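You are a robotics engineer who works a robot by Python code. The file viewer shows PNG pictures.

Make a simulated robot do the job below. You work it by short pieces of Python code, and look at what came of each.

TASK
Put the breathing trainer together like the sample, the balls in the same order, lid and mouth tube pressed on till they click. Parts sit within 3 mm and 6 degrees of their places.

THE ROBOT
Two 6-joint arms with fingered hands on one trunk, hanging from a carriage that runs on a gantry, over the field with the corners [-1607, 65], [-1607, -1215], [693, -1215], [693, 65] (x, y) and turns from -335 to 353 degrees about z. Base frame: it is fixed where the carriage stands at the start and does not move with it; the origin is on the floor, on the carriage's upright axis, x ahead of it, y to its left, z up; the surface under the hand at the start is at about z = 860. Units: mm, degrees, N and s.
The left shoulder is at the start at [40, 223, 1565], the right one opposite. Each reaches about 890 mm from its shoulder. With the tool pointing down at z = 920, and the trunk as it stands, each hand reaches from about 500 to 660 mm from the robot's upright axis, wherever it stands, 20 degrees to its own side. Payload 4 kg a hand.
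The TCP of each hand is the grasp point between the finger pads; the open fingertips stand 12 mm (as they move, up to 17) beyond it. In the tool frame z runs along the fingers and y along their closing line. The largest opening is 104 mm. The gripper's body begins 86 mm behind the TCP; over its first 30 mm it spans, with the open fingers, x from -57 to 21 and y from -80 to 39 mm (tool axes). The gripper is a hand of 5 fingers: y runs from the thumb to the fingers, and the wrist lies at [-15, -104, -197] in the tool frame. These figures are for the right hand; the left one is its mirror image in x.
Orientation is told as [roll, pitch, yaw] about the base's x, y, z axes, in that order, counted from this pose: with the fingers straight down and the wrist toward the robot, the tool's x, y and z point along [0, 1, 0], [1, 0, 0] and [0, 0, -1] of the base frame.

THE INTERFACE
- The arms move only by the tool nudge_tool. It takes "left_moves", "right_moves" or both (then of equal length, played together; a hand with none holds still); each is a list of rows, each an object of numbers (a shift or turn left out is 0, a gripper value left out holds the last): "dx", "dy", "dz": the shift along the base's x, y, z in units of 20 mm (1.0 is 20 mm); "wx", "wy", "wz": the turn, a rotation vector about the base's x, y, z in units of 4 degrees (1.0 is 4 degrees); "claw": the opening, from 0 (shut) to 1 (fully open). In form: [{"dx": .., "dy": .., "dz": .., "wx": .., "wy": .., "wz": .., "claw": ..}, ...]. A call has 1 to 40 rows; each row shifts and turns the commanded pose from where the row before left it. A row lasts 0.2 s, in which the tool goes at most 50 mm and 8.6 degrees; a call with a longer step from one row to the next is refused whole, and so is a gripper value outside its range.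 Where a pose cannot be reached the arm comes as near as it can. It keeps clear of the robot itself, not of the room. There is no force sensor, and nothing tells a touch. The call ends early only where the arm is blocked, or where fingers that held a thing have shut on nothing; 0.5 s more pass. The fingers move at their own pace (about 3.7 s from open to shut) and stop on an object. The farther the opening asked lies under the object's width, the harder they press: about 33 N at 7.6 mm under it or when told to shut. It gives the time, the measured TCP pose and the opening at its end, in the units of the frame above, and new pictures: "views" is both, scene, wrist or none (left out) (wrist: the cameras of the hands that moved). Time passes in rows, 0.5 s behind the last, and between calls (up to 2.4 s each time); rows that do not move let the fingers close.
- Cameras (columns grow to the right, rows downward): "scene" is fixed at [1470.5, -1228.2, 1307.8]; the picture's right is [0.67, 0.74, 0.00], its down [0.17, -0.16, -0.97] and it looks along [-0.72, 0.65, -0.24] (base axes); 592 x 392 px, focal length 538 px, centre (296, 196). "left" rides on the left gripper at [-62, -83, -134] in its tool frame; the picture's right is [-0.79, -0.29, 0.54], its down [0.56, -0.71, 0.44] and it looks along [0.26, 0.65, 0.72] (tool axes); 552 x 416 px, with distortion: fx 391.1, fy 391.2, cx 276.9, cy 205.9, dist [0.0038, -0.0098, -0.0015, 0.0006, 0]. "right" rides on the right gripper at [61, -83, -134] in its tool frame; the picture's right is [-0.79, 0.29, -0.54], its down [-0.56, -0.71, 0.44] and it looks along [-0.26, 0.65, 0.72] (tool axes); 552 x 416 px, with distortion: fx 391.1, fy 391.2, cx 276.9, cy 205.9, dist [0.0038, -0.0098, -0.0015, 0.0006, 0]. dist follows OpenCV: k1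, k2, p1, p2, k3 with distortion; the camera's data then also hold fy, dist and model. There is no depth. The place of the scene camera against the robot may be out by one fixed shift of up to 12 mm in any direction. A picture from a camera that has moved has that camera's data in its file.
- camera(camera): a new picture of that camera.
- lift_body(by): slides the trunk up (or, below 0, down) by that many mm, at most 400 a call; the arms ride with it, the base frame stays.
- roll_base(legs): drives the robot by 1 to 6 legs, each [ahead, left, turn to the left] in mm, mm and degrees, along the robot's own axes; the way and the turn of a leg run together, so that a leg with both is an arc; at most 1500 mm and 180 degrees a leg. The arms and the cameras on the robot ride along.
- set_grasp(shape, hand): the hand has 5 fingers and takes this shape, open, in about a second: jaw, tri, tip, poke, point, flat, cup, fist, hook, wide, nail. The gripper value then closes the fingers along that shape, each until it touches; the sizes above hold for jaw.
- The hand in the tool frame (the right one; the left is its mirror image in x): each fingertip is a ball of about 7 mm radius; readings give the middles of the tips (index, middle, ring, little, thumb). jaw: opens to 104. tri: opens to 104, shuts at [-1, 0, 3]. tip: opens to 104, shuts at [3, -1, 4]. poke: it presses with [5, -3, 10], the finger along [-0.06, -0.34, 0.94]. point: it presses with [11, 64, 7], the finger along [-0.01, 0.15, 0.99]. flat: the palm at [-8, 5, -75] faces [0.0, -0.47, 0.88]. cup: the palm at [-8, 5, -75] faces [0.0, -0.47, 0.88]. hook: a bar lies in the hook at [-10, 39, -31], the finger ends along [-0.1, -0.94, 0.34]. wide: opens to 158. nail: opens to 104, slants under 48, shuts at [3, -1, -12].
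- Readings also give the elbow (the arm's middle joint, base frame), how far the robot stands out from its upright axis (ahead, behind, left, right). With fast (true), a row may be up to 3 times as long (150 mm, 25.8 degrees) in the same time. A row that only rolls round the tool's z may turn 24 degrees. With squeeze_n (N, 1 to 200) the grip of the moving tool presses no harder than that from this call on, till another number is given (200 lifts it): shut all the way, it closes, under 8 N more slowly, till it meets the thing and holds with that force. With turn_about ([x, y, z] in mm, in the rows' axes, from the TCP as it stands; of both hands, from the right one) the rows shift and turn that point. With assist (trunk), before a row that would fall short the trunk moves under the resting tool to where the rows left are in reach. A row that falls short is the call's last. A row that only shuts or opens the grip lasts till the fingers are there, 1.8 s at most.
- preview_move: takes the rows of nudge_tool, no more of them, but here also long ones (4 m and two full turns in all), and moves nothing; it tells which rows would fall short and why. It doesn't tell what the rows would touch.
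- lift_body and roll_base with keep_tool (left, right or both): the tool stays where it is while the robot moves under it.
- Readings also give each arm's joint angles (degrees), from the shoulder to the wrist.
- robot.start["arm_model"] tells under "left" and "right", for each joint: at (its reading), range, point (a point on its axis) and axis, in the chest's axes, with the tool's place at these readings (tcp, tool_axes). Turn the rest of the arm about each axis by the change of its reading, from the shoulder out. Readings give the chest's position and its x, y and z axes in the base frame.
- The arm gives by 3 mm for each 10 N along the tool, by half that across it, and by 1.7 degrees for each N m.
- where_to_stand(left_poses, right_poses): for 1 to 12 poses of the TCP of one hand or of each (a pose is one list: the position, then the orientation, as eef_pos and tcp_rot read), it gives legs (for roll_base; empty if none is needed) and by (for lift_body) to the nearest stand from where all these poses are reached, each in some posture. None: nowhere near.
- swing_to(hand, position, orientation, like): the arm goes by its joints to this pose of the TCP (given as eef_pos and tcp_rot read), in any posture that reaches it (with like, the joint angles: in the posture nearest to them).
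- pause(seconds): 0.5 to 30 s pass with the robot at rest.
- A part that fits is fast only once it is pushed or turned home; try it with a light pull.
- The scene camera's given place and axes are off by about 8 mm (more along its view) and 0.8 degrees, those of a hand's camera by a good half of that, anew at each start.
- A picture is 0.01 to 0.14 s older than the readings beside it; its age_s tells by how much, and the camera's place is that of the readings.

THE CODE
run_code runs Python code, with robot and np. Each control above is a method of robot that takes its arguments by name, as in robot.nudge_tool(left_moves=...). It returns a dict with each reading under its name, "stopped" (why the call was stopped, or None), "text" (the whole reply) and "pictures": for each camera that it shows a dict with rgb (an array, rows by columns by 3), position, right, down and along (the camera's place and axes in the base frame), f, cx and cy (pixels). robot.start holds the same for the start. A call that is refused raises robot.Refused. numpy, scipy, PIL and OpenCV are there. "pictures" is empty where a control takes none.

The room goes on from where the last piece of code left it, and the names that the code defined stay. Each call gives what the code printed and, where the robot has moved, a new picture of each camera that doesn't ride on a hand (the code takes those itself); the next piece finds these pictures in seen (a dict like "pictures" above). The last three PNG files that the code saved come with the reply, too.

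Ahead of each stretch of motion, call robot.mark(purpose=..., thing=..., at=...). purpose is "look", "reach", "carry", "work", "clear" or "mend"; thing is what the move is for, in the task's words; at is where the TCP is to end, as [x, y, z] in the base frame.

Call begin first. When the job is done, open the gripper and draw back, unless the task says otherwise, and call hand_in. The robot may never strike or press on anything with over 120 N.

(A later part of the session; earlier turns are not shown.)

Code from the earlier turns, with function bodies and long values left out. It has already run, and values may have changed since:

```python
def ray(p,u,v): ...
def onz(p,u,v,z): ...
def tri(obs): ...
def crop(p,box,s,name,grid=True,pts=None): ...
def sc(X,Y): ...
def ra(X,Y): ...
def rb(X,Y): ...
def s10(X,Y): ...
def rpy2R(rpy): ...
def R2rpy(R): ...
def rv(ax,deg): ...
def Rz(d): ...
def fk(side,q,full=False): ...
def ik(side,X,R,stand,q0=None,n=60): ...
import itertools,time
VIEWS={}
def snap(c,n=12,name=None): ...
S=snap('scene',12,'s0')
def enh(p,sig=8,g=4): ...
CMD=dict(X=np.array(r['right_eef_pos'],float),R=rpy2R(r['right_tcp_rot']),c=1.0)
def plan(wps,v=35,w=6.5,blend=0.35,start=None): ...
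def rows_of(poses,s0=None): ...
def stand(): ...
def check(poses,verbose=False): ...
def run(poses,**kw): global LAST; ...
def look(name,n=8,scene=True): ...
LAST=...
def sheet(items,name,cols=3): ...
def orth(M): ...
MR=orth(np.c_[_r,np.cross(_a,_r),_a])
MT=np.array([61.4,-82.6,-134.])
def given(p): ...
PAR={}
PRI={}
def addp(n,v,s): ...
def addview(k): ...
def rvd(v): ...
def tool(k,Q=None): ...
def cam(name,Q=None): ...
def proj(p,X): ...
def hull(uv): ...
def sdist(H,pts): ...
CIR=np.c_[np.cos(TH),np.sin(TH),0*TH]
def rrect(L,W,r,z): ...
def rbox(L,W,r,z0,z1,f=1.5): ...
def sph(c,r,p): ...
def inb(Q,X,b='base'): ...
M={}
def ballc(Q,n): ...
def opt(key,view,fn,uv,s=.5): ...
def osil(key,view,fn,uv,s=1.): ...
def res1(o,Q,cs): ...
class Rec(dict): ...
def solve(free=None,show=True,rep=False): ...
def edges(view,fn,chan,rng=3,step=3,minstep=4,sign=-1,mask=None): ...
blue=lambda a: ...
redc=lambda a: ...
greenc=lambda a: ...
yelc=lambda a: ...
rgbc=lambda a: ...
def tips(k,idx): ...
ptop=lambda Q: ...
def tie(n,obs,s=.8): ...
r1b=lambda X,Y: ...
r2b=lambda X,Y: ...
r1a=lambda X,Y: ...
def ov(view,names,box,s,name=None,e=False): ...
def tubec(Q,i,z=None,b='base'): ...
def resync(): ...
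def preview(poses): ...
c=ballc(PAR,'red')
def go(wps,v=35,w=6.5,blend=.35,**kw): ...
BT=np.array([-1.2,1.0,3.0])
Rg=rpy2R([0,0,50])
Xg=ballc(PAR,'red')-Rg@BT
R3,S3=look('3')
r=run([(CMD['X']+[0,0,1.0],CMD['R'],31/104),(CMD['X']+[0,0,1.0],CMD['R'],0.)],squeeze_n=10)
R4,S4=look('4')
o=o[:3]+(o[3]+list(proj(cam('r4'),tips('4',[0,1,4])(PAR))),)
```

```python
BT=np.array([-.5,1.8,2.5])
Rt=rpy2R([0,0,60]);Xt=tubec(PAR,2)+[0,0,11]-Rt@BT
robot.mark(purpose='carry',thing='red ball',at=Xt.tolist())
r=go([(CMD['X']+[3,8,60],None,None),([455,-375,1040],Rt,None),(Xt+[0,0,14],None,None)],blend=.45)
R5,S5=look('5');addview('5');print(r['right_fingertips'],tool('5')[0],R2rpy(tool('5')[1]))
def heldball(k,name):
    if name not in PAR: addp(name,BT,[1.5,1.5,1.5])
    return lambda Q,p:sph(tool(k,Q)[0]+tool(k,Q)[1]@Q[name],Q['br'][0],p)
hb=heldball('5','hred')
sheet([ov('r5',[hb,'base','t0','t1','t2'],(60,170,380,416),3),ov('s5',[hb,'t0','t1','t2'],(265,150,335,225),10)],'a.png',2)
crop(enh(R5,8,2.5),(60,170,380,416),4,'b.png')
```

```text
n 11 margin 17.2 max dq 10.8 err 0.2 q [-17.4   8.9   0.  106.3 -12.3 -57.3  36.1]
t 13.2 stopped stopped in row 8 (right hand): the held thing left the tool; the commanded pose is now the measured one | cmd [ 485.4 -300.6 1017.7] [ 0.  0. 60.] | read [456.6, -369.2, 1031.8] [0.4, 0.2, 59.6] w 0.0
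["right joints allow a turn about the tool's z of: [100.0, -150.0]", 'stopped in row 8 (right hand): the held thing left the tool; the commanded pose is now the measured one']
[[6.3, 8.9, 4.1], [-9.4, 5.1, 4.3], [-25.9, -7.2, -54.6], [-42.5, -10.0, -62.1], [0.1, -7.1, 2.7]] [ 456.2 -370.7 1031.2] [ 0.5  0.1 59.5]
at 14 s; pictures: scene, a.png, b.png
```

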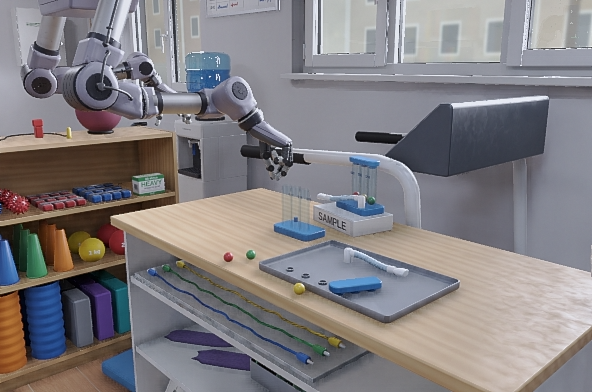

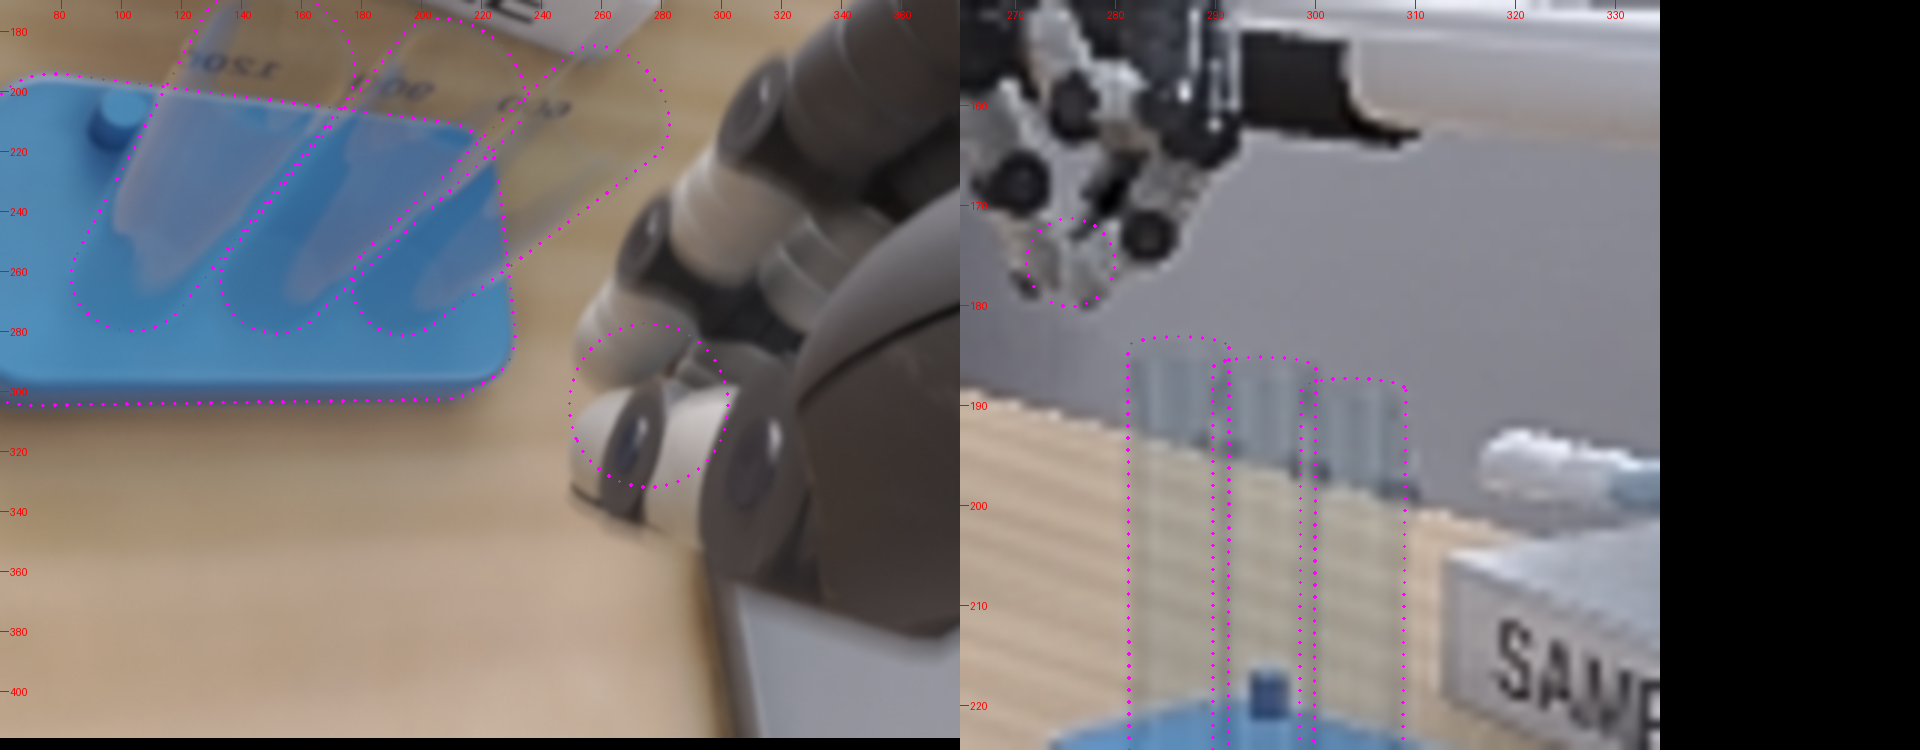

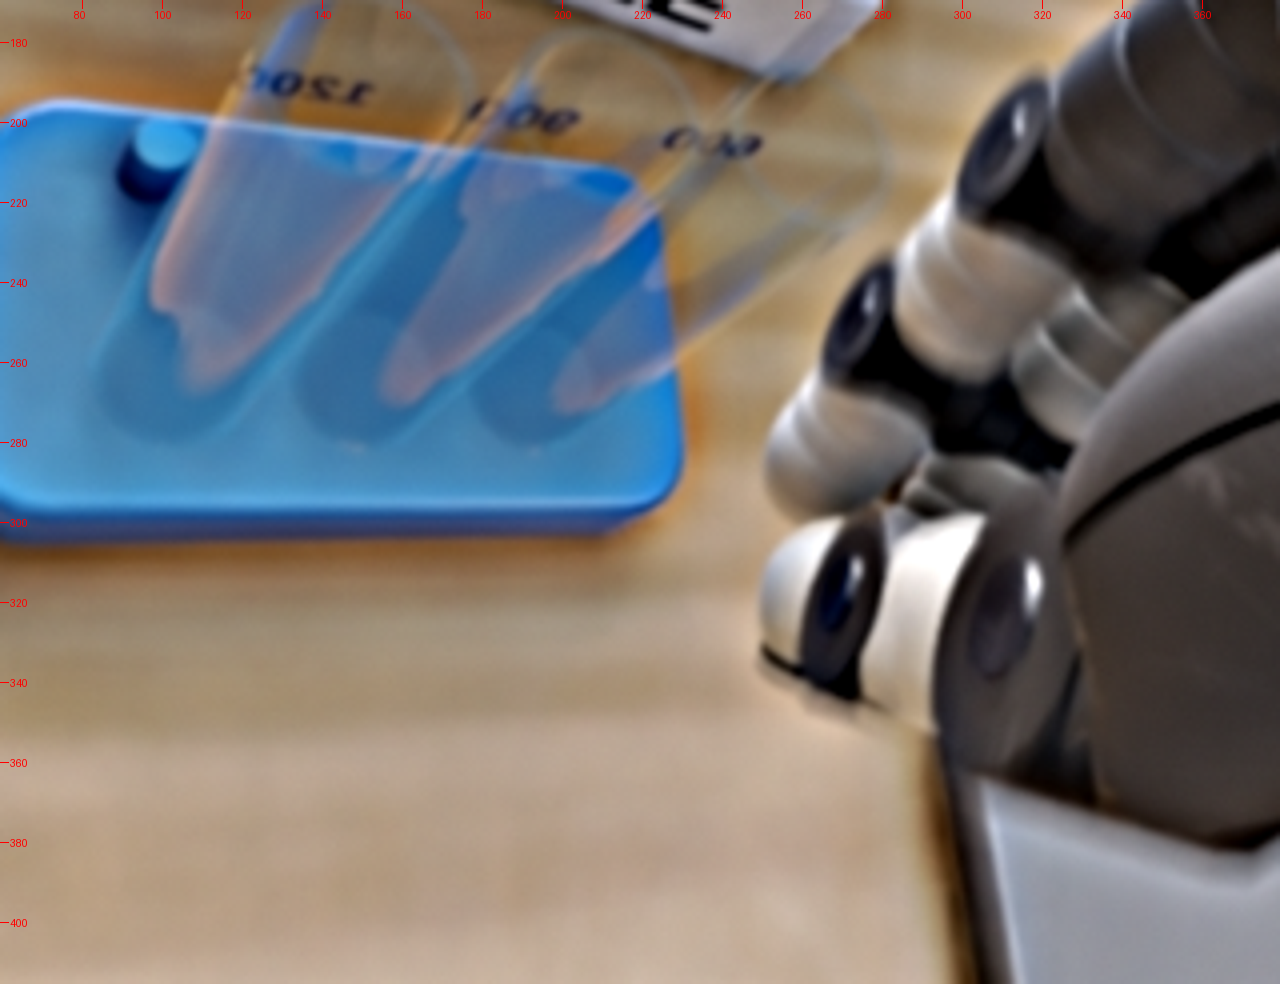

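```python
resync();CMD['c']=0.
S5b=snap('scene',4,'s5b');S5b['rd']=LAST
def blob(p,chan,u,v,rad=8):
    I=chan(p['f32']);yy,xx=np.mgrid[:I.shape[0],:I.shape[1]];d=np.hypot(xx-u,yy-v);bg=np.median(I[(d>rad-1)&(d<rad+2)]);pk=np.percentile(I[d<rad],92)
    w=np.clip((I-bg)/(pk-bg)*1.6-.2,0,1)*(d<rad);return np.round([(w*xx).sum()/w.sum(),(w*yy).sum()/w.sum()],2).tolist()
print(blob(S5,redc,228,257),blob(S5b,redc,228,257),[blob(VIEWS[k],redc,223,241) for k in ('s0','s3','s4')],blob(S,greenc,250,254),blob(S5b,greenc,250,254))
osil('base','r5',M['base'],edges('r5',M['base'],rgbc,2.5,6,15),1.2)
r5b=lambda X,Y:(60+X/4-.5,170+Y/4-.5)
opt('pt','r5',ptop,[r5b(167,142)],.6)
osil('t2','r5',M['t2'],[r5b(*q) for q in [(892,165),(865,95),(850,232),(470,385),(530,447),(760,295)]],1)
osil('t1','r5',M['t1'],[r5b(*q) for q in [(600,22),(680,65),(295,385),(355,445),(545,42)]],1)
osil('t0','r5',M['t0'],[r5b(*q) for q in [(475,85),(450,28),(95,375),(165,442)]],1)
hb4=heldball('4','hred4')
osil('hb','r4',hb4,edges('r4',hb4,redc,4,5,12,mask=lambda u,v:v<320),1.2)
b0=np.array(blob(S3,redc,223,241));b4=np.array(blob(S4,redc,223,241))
opt('hb','s4',lambda Q:tool('4',Q)[0]+tool('4',Q)[1]@Q['hred4'],[proj(cam('s0'),ballc(PAR,'red'))[0]+b4-b0],.3)
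solve(show=['hc','tz','base','tube','port','hred4','br'])
print('red now',onz(cam('s0'),*blob(S5b,redc,228,257),871.2),'was',onz(cam('s0'),*blob(S,redc,223,241),871.2))
print('edge',[onz(cam('s0'),u,v,860.2) for u,v in [(111,216),(200,257.5),(372,334)]])
o=ov('s4',[hb4],(200,215,250,255),16);o=o[:3]+(o[3]+list(proj(cam('s4'),tips('4',[0,1,4])(PAR))),)
o2=ov('r4',[hb4],(220,220,340,380),4);o2=o2[:3]+(o2[3]+list(proj(cam('r4'),tips('4',[0,1,4])(PAR))),)
sheet([o,o2],'a.png',2);crop(S5b,(200,230,330,320),9,'b.png')
```

```text
[228.53, 255.91] [223.95, 259.73] [[222.74, 240.86], [222.71, 240.77], [222.61, 240.31]] [250.49, 253.93] [250.5, 253.93]
hc [2.92, 7.84, 2.21, 0.09, 0.24, -0.1] +- [0.65, 0.62, 0.63, 0.13, 0.12, 0.14]
tz [860.36] +- [0.66]
base [453.62, -285.99, 0.11] +- [0.49, 0.49, 0.21]
tube [-0.43, -13.34, 33.68, 13.46, 130.27] +- [0.23, 0.3, 0.21, 0.16, 0.69]
port [-40.0, 24.92, 5.6, 31.58] +- [0.28, 0.37, 0.22, 0.57]
hred4 [0.46, 1.22, 1.85] +- [0.45, 0.51, 0.71]
br [11.02] +- [0.08]
red now [ 510.6 -568.6  871.2] was [ 399.1 -493.5  871.2]
edge [array([ -40. , -586.7,  860.2]), array([ 436.7, -584.7,  860.2]), array([ 942.9, -572.7,  860.2])]
at 16 s; pictures: a.png, b.png
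```

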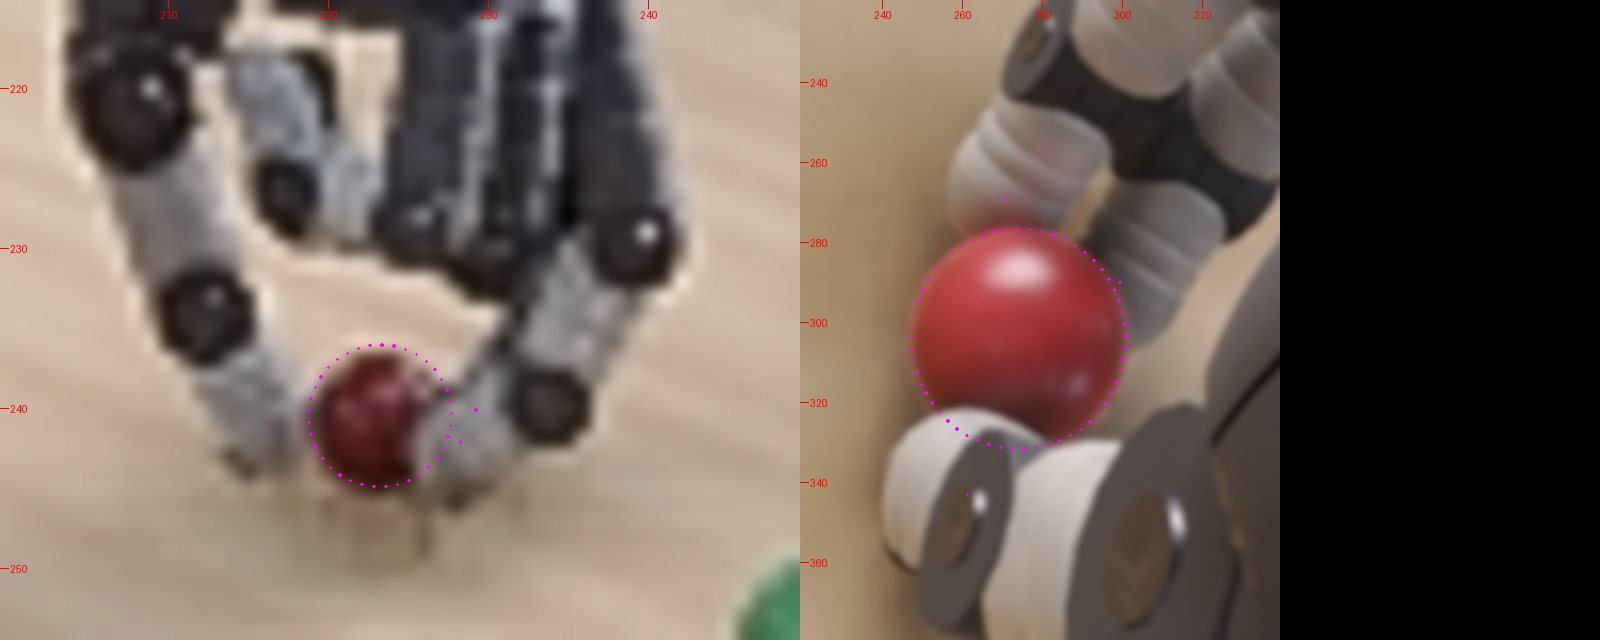

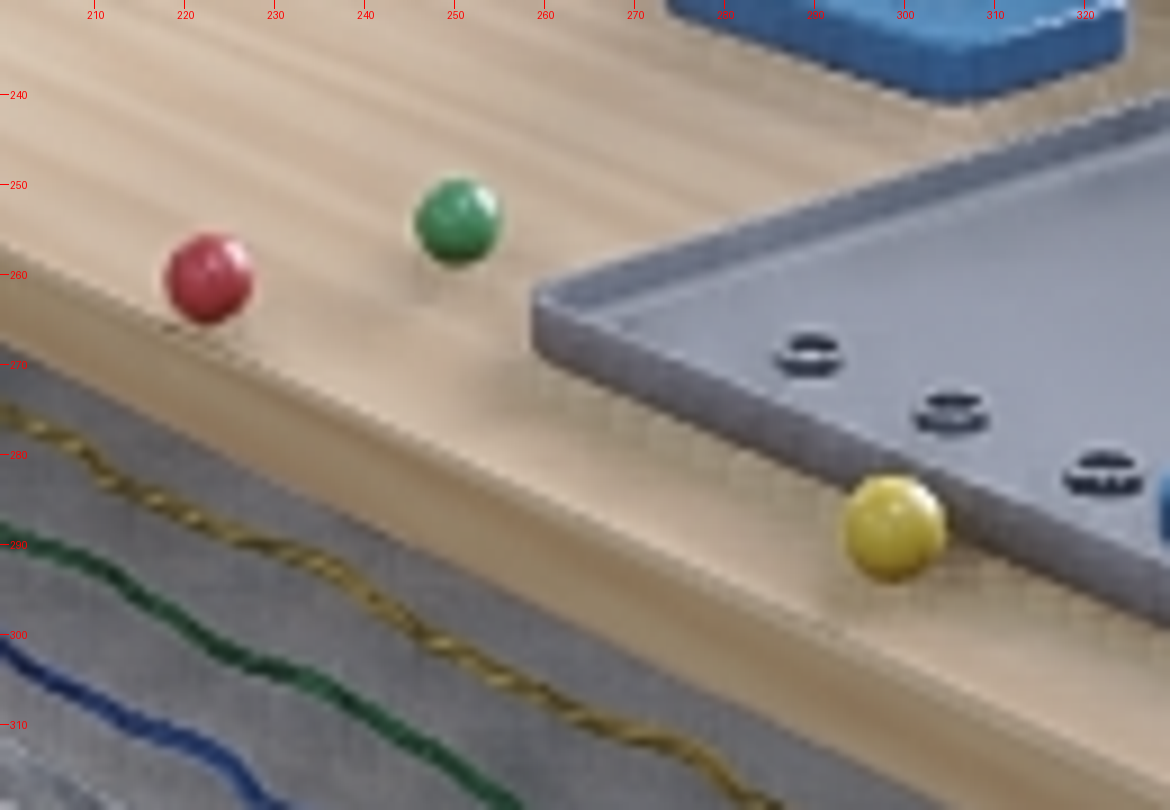

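```python
for i in range(3):
    s=snap('scene',1);print(blob(s,redc,222,261),blob(S5b,redc,222,261));time.sleep(.3)
crop(s,(200,230,330,320),9,'b.png')
```

```text
[222.67, 260.44] [222.66, 260.43]
[222.67, 260.45] [222.66, 260.43]
[222.68, 260.44] [222.66, 260.43]
at 18 s; pictures: b.png
```

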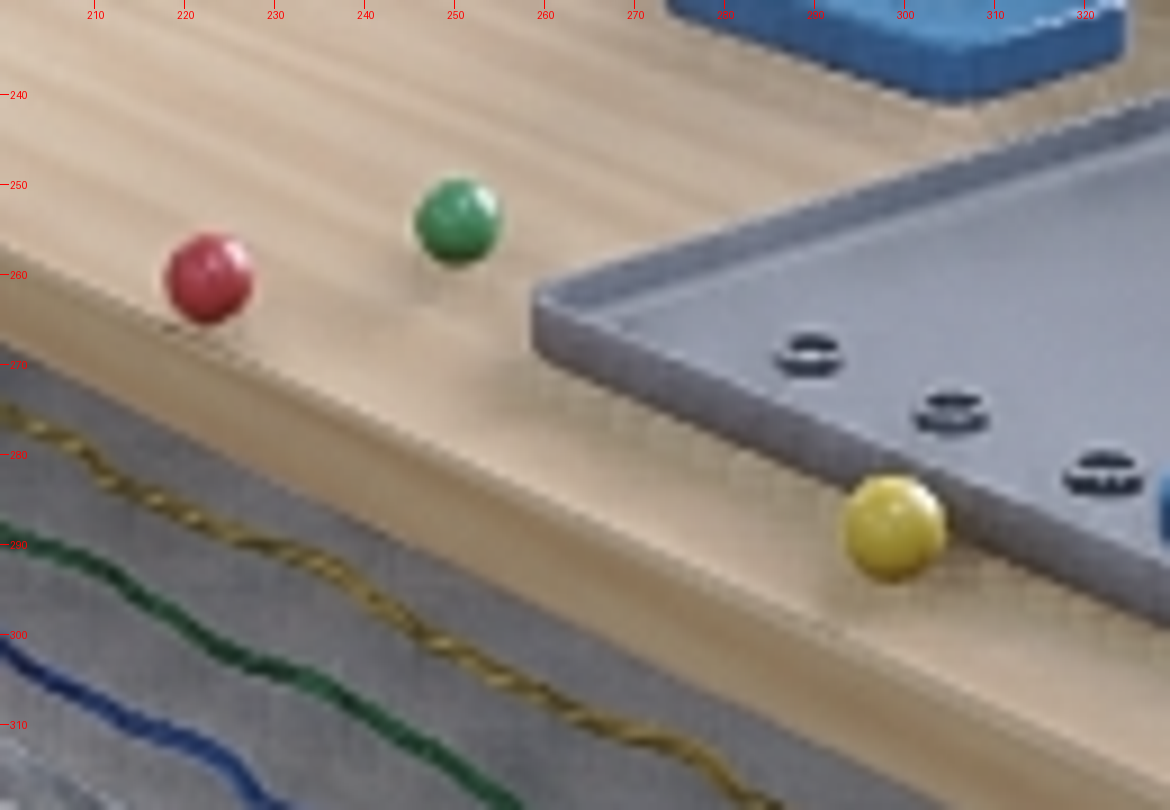

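```python
print(onz(cam('s0'),228.53,255.91,871.3),onz(cam('s0'),222.66,260.43,871.3))
osil('green','r0',M['green'],[(270+X/6-.5,160+Y/6-.5) for X,Y in [(229,410),(243,441),(275,454),(303,443)]],.8)
osil('green','r2',M['green'],edges('r2',M['green'],greenc,4,3,12,mask=lambda u,v:u<331 and v<312 and u+.6*v<512),1)
addp('red2',[512,-575],30);M['red2']=lambda Q,p:sph(ballc(Q,'red2'),Q['br'][0],p)
opt('red2','s0',lambda Q:ballc(Q,'red2'),[(222.66,260.43)],.3)
solve(show=['green','red2','tz'])
Rg=rpy2R([0,0,50]);BT=np.array([-.8,1.0,0]);Xg=ballc(PAR,'green')-Rg@BT;Xg[2]=872.6
robot.mark(purpose='reach',thing='green ball',at=Xg.tolist())
r=go([(Xg+[0,0,42],Rg,40)])
R6,S6=look('6');addview('6');print(r['right_fingertips'],tool('6')[0],R2rpy(tool('6')[1]))
ov('r6',['green','red2'],(0,0,552,416),2,'a.png');
```

```text
[ 497.5 -546.5  871.3] [ 512.6 -573.5  871.3]
green [523.62, -503.4] +- [0.86, 0.64]
red2 [513.0, -573.64] +- [2.08, 1.49]
tz [860.49] +- [0.63]
n 8 margin 23.4 max dq 7.9 err 0.2 q [-42.6  15.    0.   92.1 -36.7 -28.3  79.5]
t 20.6 stopped None | cmd [ 522.4 -503.6  914.6] [ 0.  0. 50.] | read [522.9, -504.0, 913.0] [0.2, 0.0, 50.2] w 35.8
["right joints allow a turn about the tool's z of: [130.0, -20.0]"]
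[[7.8, 26.7, 3.9], [-9.6, 25.7, 3.9], [-25.9, -7.2, -54.6], [-42.5, -10.0, -62.1], [0.7, -25.9, 3.1]] [ 521.7 -503.5  914.3] [ 0.2 -0.1 50.2]
at 21 s; pictures: scene, a.png
```

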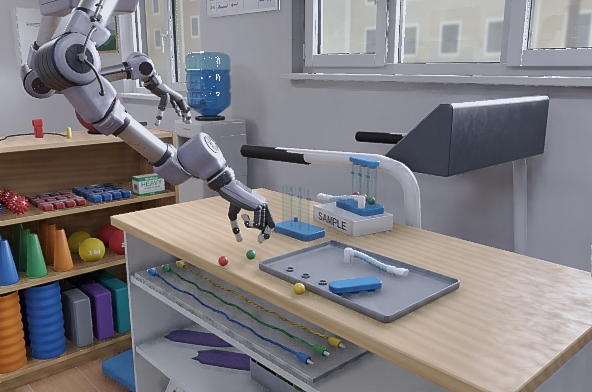

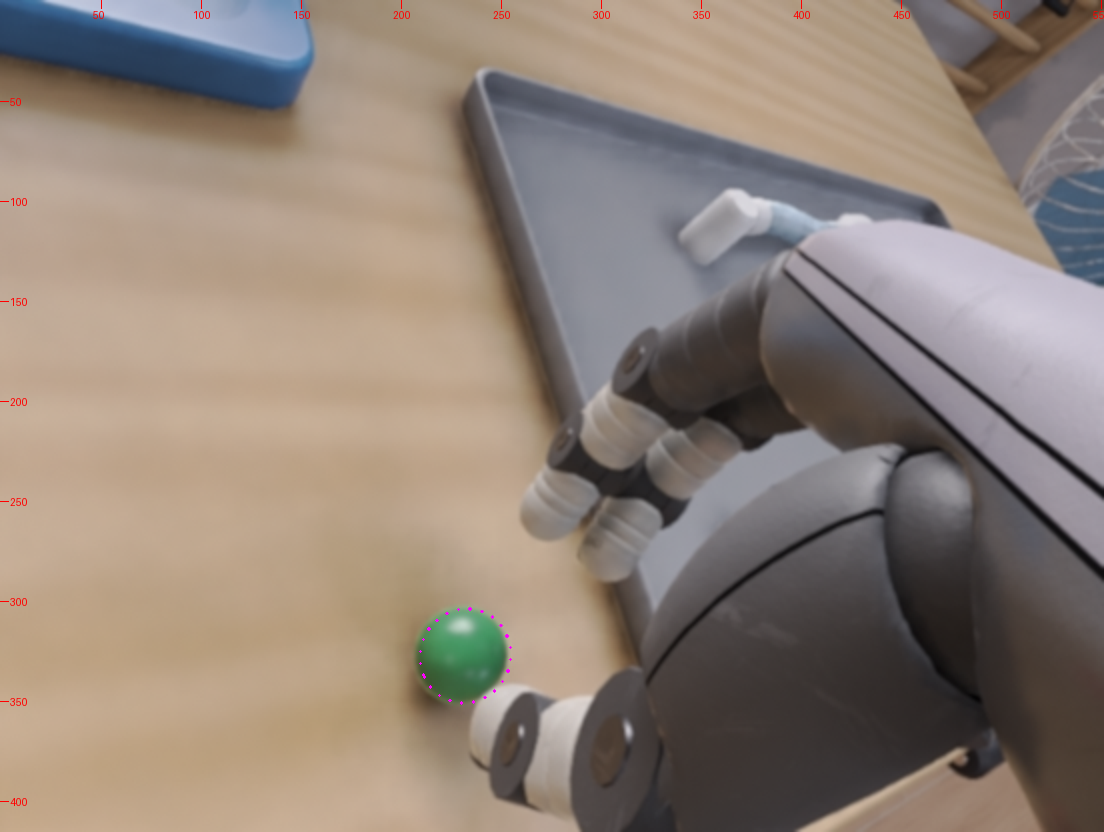

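```python
osil('green','r6',M['green'],edges('r6',M['green'],rgbc,4,7,12),1.5)
osil('base','r6',M['base'],edges('r6',M['base'],rgbc,3,8,15),1.2)
solve(show=['green','tz','v6'])
Xg=ballc(PAR,'green')-Rg@BT;Xg[2]=872.6
poses=plan([(Xg,None,33)],v=18)
r=run(poses+[(Xg,Rg,29/104),(Xg,Rg,25/104),(Xg,Rg,21/104),(Xg,Rg,17.2/104)],squeeze_n=5)
R7,S7=look('7');addview('7');print(r['right_fingertips'],tool('7')[0],R2rpy(tool('7')[1]))
def fitheld(k,name,chan):
    hb=heldball(k,name);PAR[name]=np.array([0,1.2,.5]);PRI[name]=(PAR[name].copy(),np.array([1.5,1,4.]))
    for rng in (14,4):
        osil('hb','r'+k,hb,edges('r'+k,hb,chan,rng,5,10,mask=lambda u,v:v<314),1.);solve([name],show=False)
    print('ball in tool',PAR[name]);return hb
hb=fitheld('7','h7',greenc)
sheet([ov('r7',[hb],(180,200,380,416),4),ov('s7',[hb],(215,210,295,280),10)],'a.png',2)
```

```text
green [523.01, -503.14] +- [0.64, 0.49]
tz [860.74] +- [0.61]
v6 [0.38, -0.23, -0.15, -0.04, -0.02, -0.02] +- [0.4, 0.38, 0.4, 0.09, 0.1, 0.09]
t 24.2 stopped None | cmd [ 521.8 -503.4  872.6] [ 0.  0. 50.] | read [524.2, -504.1, 873.1] [0.1, 0.0, 50.2] w 18.4
["right joints allow a turn about the tool's z of: [130.0, -220.0]"]
[[7.7, 16.4, 4.2], [-10.1, 17.8, 3.9], [-25.3, -7.1, -59.6], [-42.3, -8.6, -65.0], [0.6, -14.9, 3.2]] [ 522.8 -503.7  871.2] [-0.   0.  50.2]
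ball in tool [ 0.   2.3 -0.5]
at 24 s; pictures: scene, a.png
```

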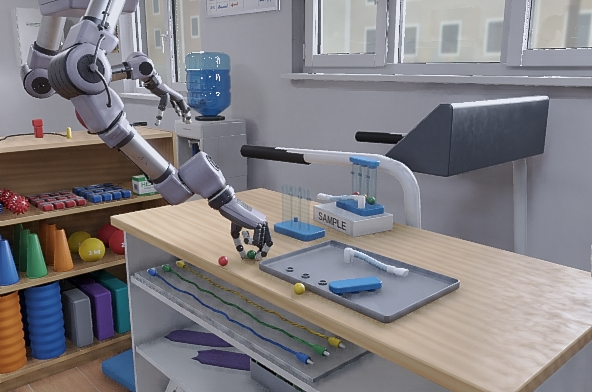

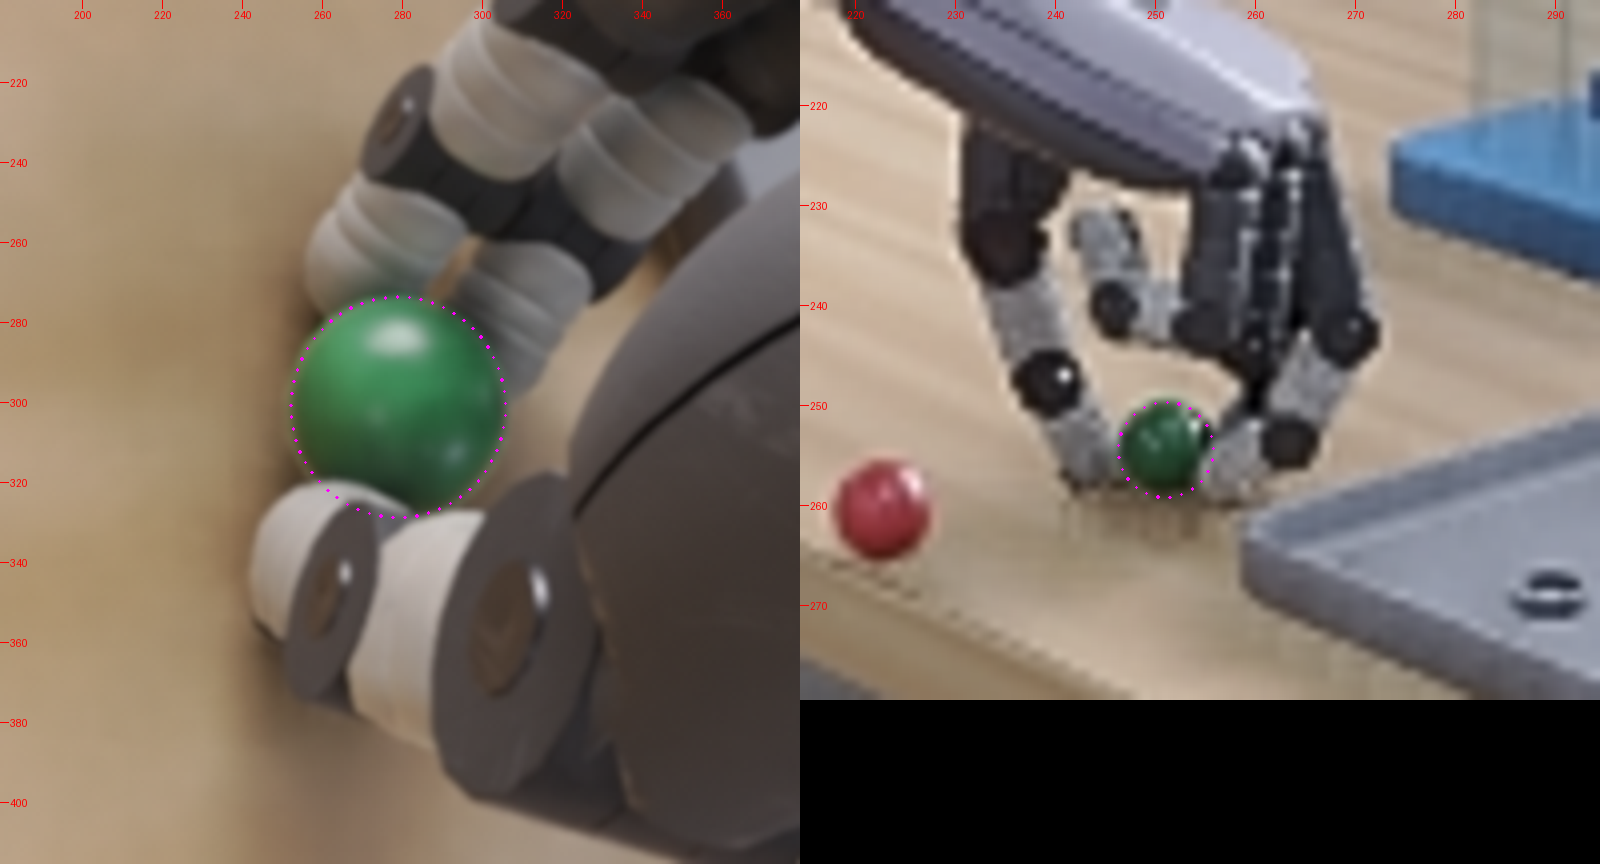

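```python
Rt=rpy2R([0,0,60]);Xt=tubec(PAR,0)+[0,0,14]-Rt@np.array([-.5,1.8,0])
robot.mark(purpose='carry',thing='green ball',at=Xt.tolist())
r=go([(CMD['X']+[0,0,12],None,None)],v=6)
R8,S8=look('8');addview('8');print(r['right_fingertips'],tool('8')[0],R2rpy(tool('8')[1]))
hb=fitheld('8','h8',greenc)
sheet([ov('r8',[hb],(180,200,380,416),4),ov('s8',[hb],(215,210,295,280),10)],'a.png',2)
```

```text
n 4 margin 26.9 max dq 1.4 err 0.1 q [-39.1  13.9   0.   83.4 -43.5 -23.8  85.8]
t 25.4 stopped None | cmd [ 521.8 -503.4  884.6] [ 0.  0. 50.] | read [523.4, -503.7, 885.6] [0.0, 0.0, 50.3] w 18.6
["right joints allow a turn about the tool's z of: [130.0, -20.0]"]
[[7.7, 16.4, 4.2], [-9.4, 16.1, 2.8], [-27.1, -6.2, -61.1], [-41.9, -8.9, -67.9], [0.6, -14.9, 3.2]] [ 522.7 -503.6  885.8] [ 0.   0.1 50.2]
ball in tool [-0.1  2.2 -0.5]
at 25 s; pictures: scene, a.png
```

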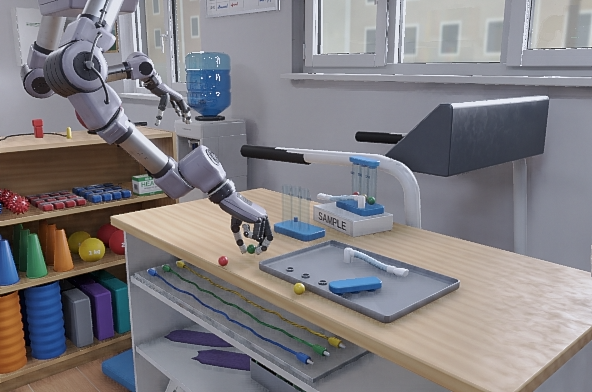

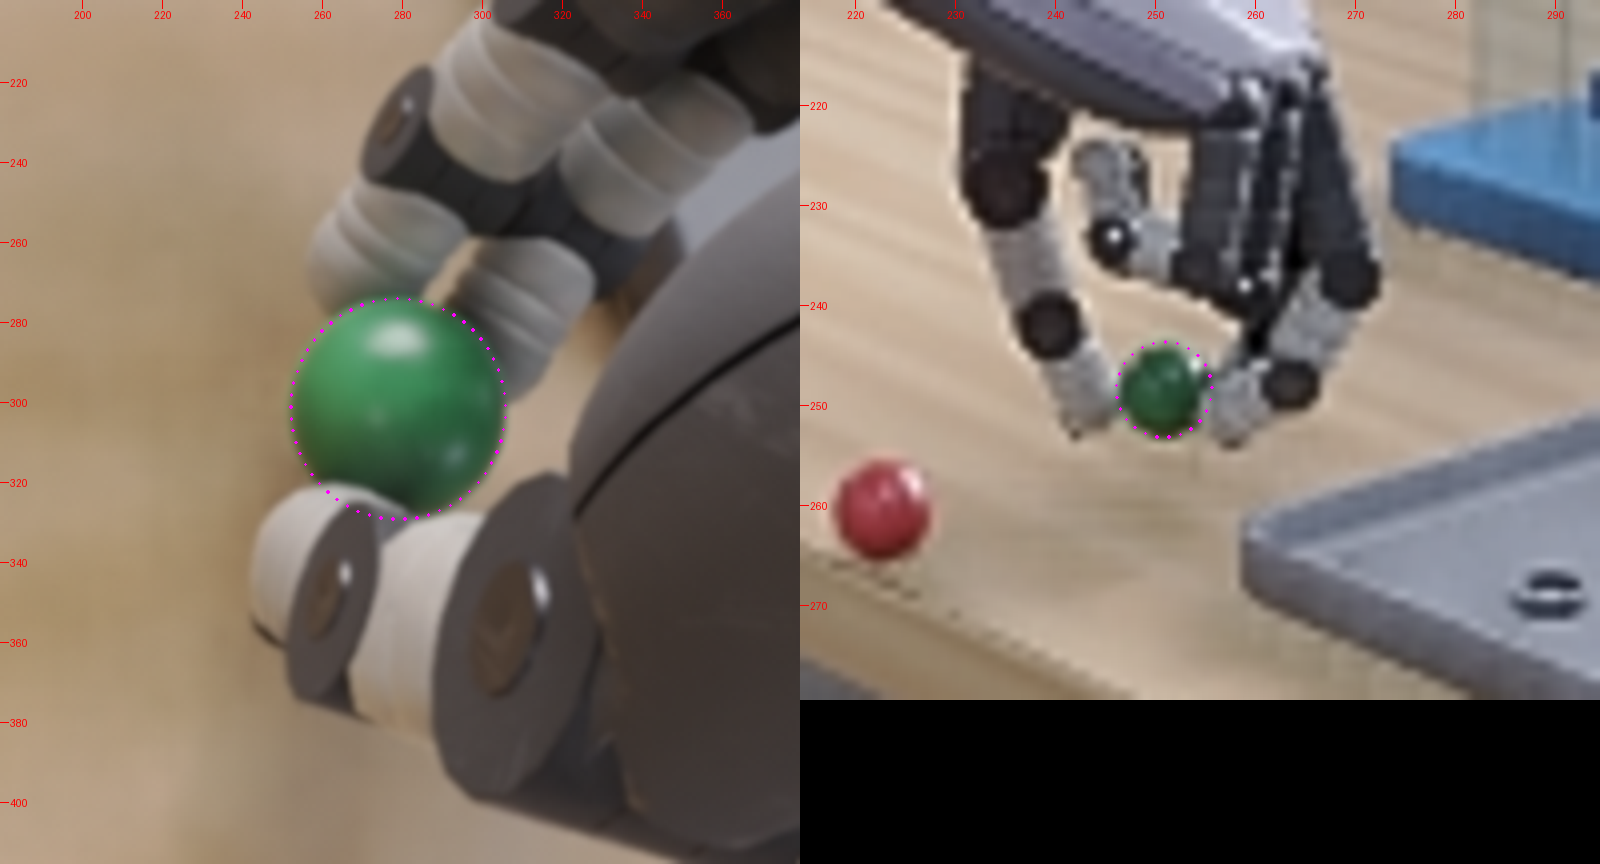

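```python
CMD['X']=CMD['X']+[.7,-.2,0]
Xt=tubec(PAR,0)+[0,0,15]-Rt@np.array([-.3,1.8,0])
r=go([(CMD['X']+[-8,20,50],None,None),([450,-365,1030],Rt,None),(Xt+[0,0,16],None,None),(Xt,None,None)],v=27,blend=.5)
R9,S9=look('9');addview('9');print(r['right_fingertips'],tool('9')[0],R2rpy(tool('9')[1]))
hb=fitheld('9','h9',greenc)
print('ball',tool('9')[0]+tool('9')[1]@PAR['h9'],'tube',tubec(PAR,0))
sheet([ov('r9',[hb,'base','t0','t1','t2','rim0'],(60,170,380,416),3),ov('s9',[hb,'t0','t1','t2'],(260,150,330,225),10)],'a.png',2)
crop(enh(R9,8,2.5),(60,170,380,416),4,'b.png')
```

```text
n 14 margin 18.2 max dq 6.3 err 0.1 q [-17.2  -4.6   0.  104.7 -23.2 -54.9  32.4]
t 28.7 stopped None | cmd [ 418.4 -301.  1005.8] [ 0.  0. 60.] | read [419.5, -299.6, 1006.1] [0.2, 0.0, 60.0] w 18.6
["right joints allow a turn about the tool's z of: [30.0, -150.0]"]
[[7.7, 16.4, 4.2], [-9.4, 16.1, 2.8], [-27.1, -6.2, -61.1], [-41.9, -8.9, -67.9], [0.6, -14.9, 3.2]] [ 418.9 -300.7 1007.2] [-0.1  0.  60. ]
ball in tool [ 0.1  2.1 -0.5]
ball [ 419.9 -298.8 1007.7] tube [ 419.5 -299.6  990.8]
at 29 s; pictures: scene, a.png, b.png
```

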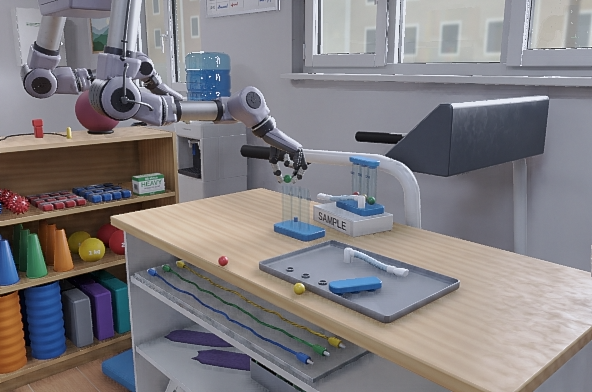

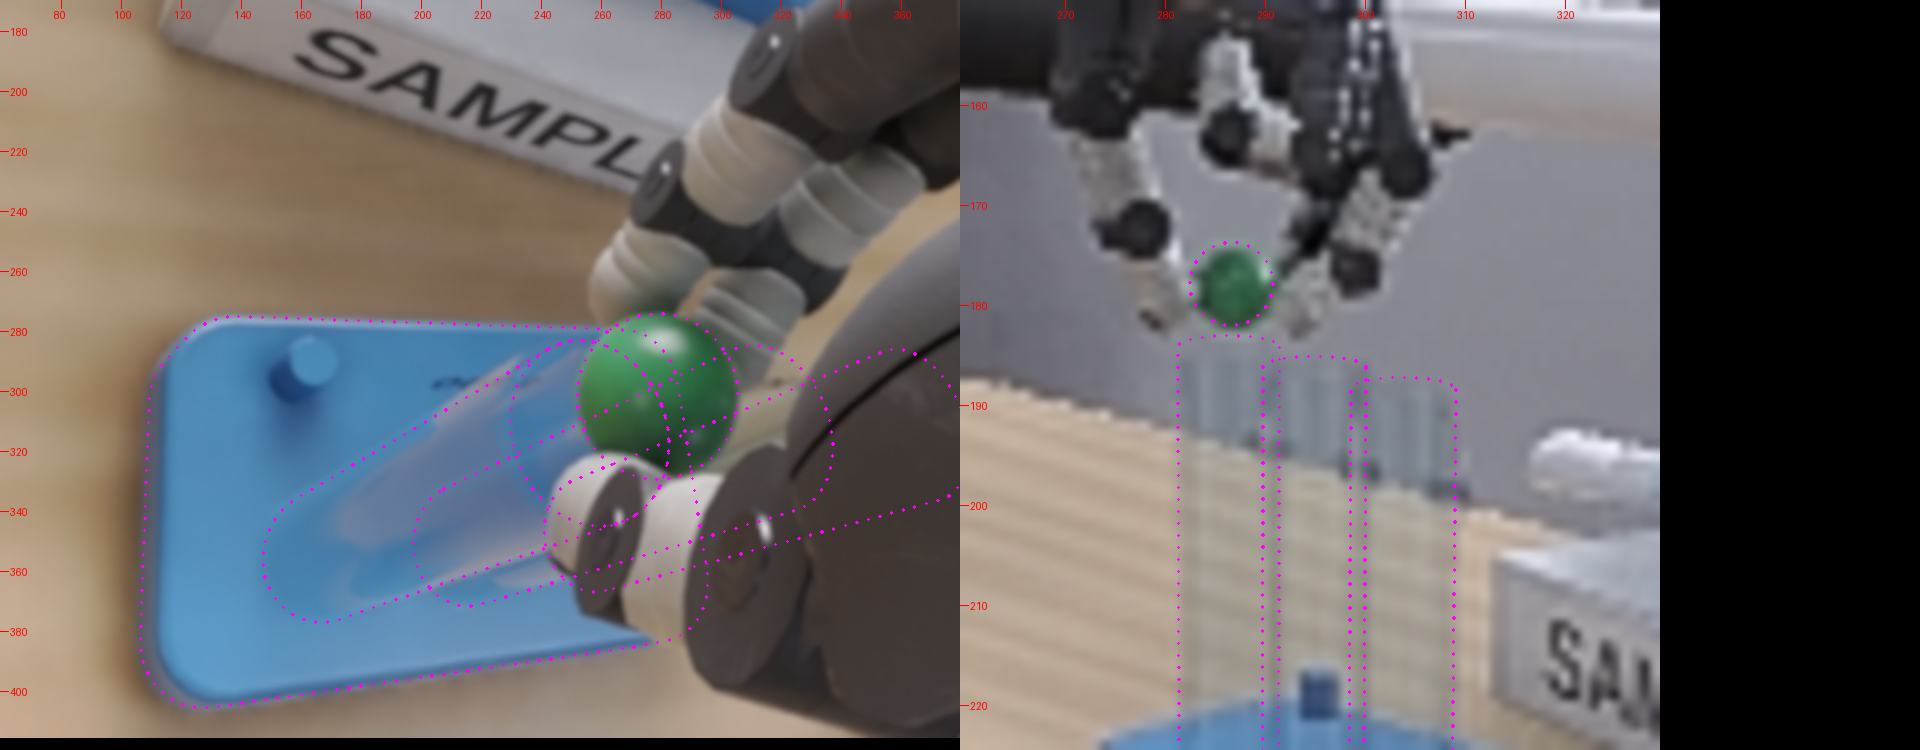

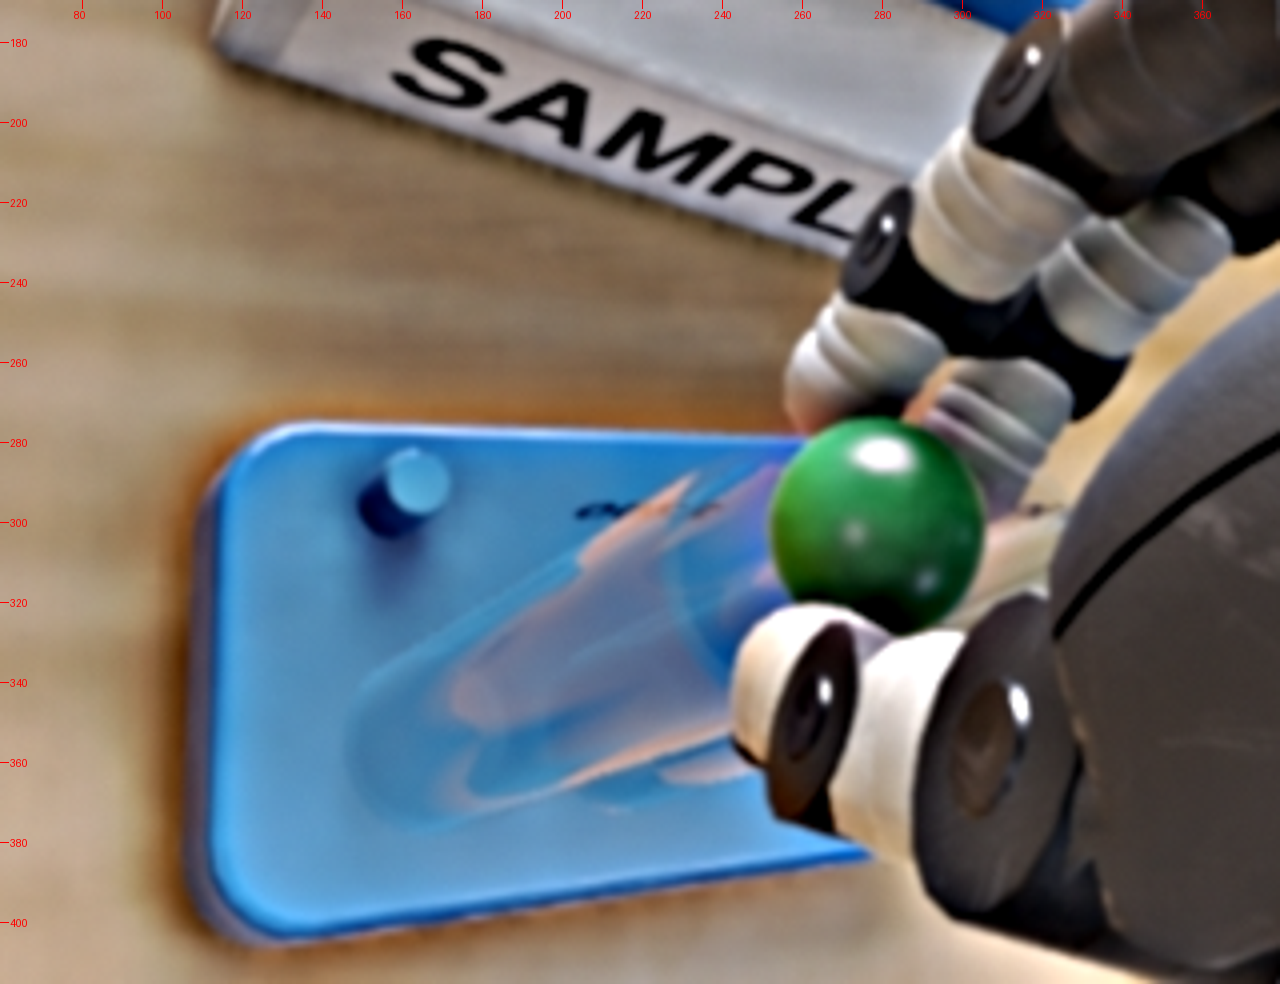

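```python
osil('base','r9',M['base'],edges('r9',M['base'],rgbc,2.5,8,15,mask=lambda u,v:u<250),1.2)
opt('pt','r9',ptop,[r5b(418,482)],.6)
osil('rim0','r9',M['rim0'],[r5b(*q) for q in [(660,560),(675,625),(705,668)]],1)
osil('t0','r9',M['t0'],[r5b(*q) for q in [(347,745),(375,805),(440,828),(500,608),(375,685)]],1)
hc_=lambda k,n:(lambda Q:tool(k,Q)[0]+tool(k,Q)[1]@Q[n])
opt('hb','s9',hc_('9','h9'),[blob(S9,greenc,287,178,7)],.3)
solve(show=['hc','tz','base','tube','port','h9','v9'])
d=tubec(PAR,0)-hc_('9','h9')(PAR);print(d,tool('9')[0])
Xr=CMD['X']+[d[0],d[1],-2.0]
assert np.hypot(d[0],d[1])<3
r=run([(Xr,Rt,CMD['c']),(Xr,Rt,CMD['c']),(Xr,Rt,22/104),(Xr,Rt,28/104)])
R10,S10=look('10');addview('10')
sheet([(R10,(60,170,380,416),3),(S10,(260,150,340,245),8)],'a.png',2);crop(R10,(0,0,552,416),2,'b.png')
```

```text
hc [2.68, 7.86, 2.21, 0.09, 0.18, -0.09] +- [0.53, 0.5, 0.53, 0.11, 0.1, 0.11]
tz [860.82] +- [0.57]
base [452.99, -286.27, 0.14] +- [0.43, 0.41, 0.17]
tube [-0.27, -13.3, 33.62, 13.55, 129.27] +- [0.22, 0.25, 0.19, 0.14, 0.57]
port [-39.84, 24.86, 5.59, 31.57] +- [0.25, 0.32, 0.22, 0.53]
h9 [-0.29, 2.34, 0.11] +- [0.41, 0.47, 0.68]
v9 [0.6, 0.12, 0.25, -0.05, 0.07, -0.01] +- [0.36, 0.35, 0.43, 0.09, 0.09, 0.1]
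[ -1.8  -1.  -17.2] [ 419.5 -300.6 1007.5]
t 30.6 stopped None | cmd [ 416.6 -301.9 1003.8] [ 0.  0. 60.] | read [418.1, -301.7, 1005.3] [0.2, 0.0, 60.0] w 27.2
["right joints allow a turn about the tool's z of: [30.0, -150.0]"]
at 31 s; pictures: scene, a.png, b.png
```

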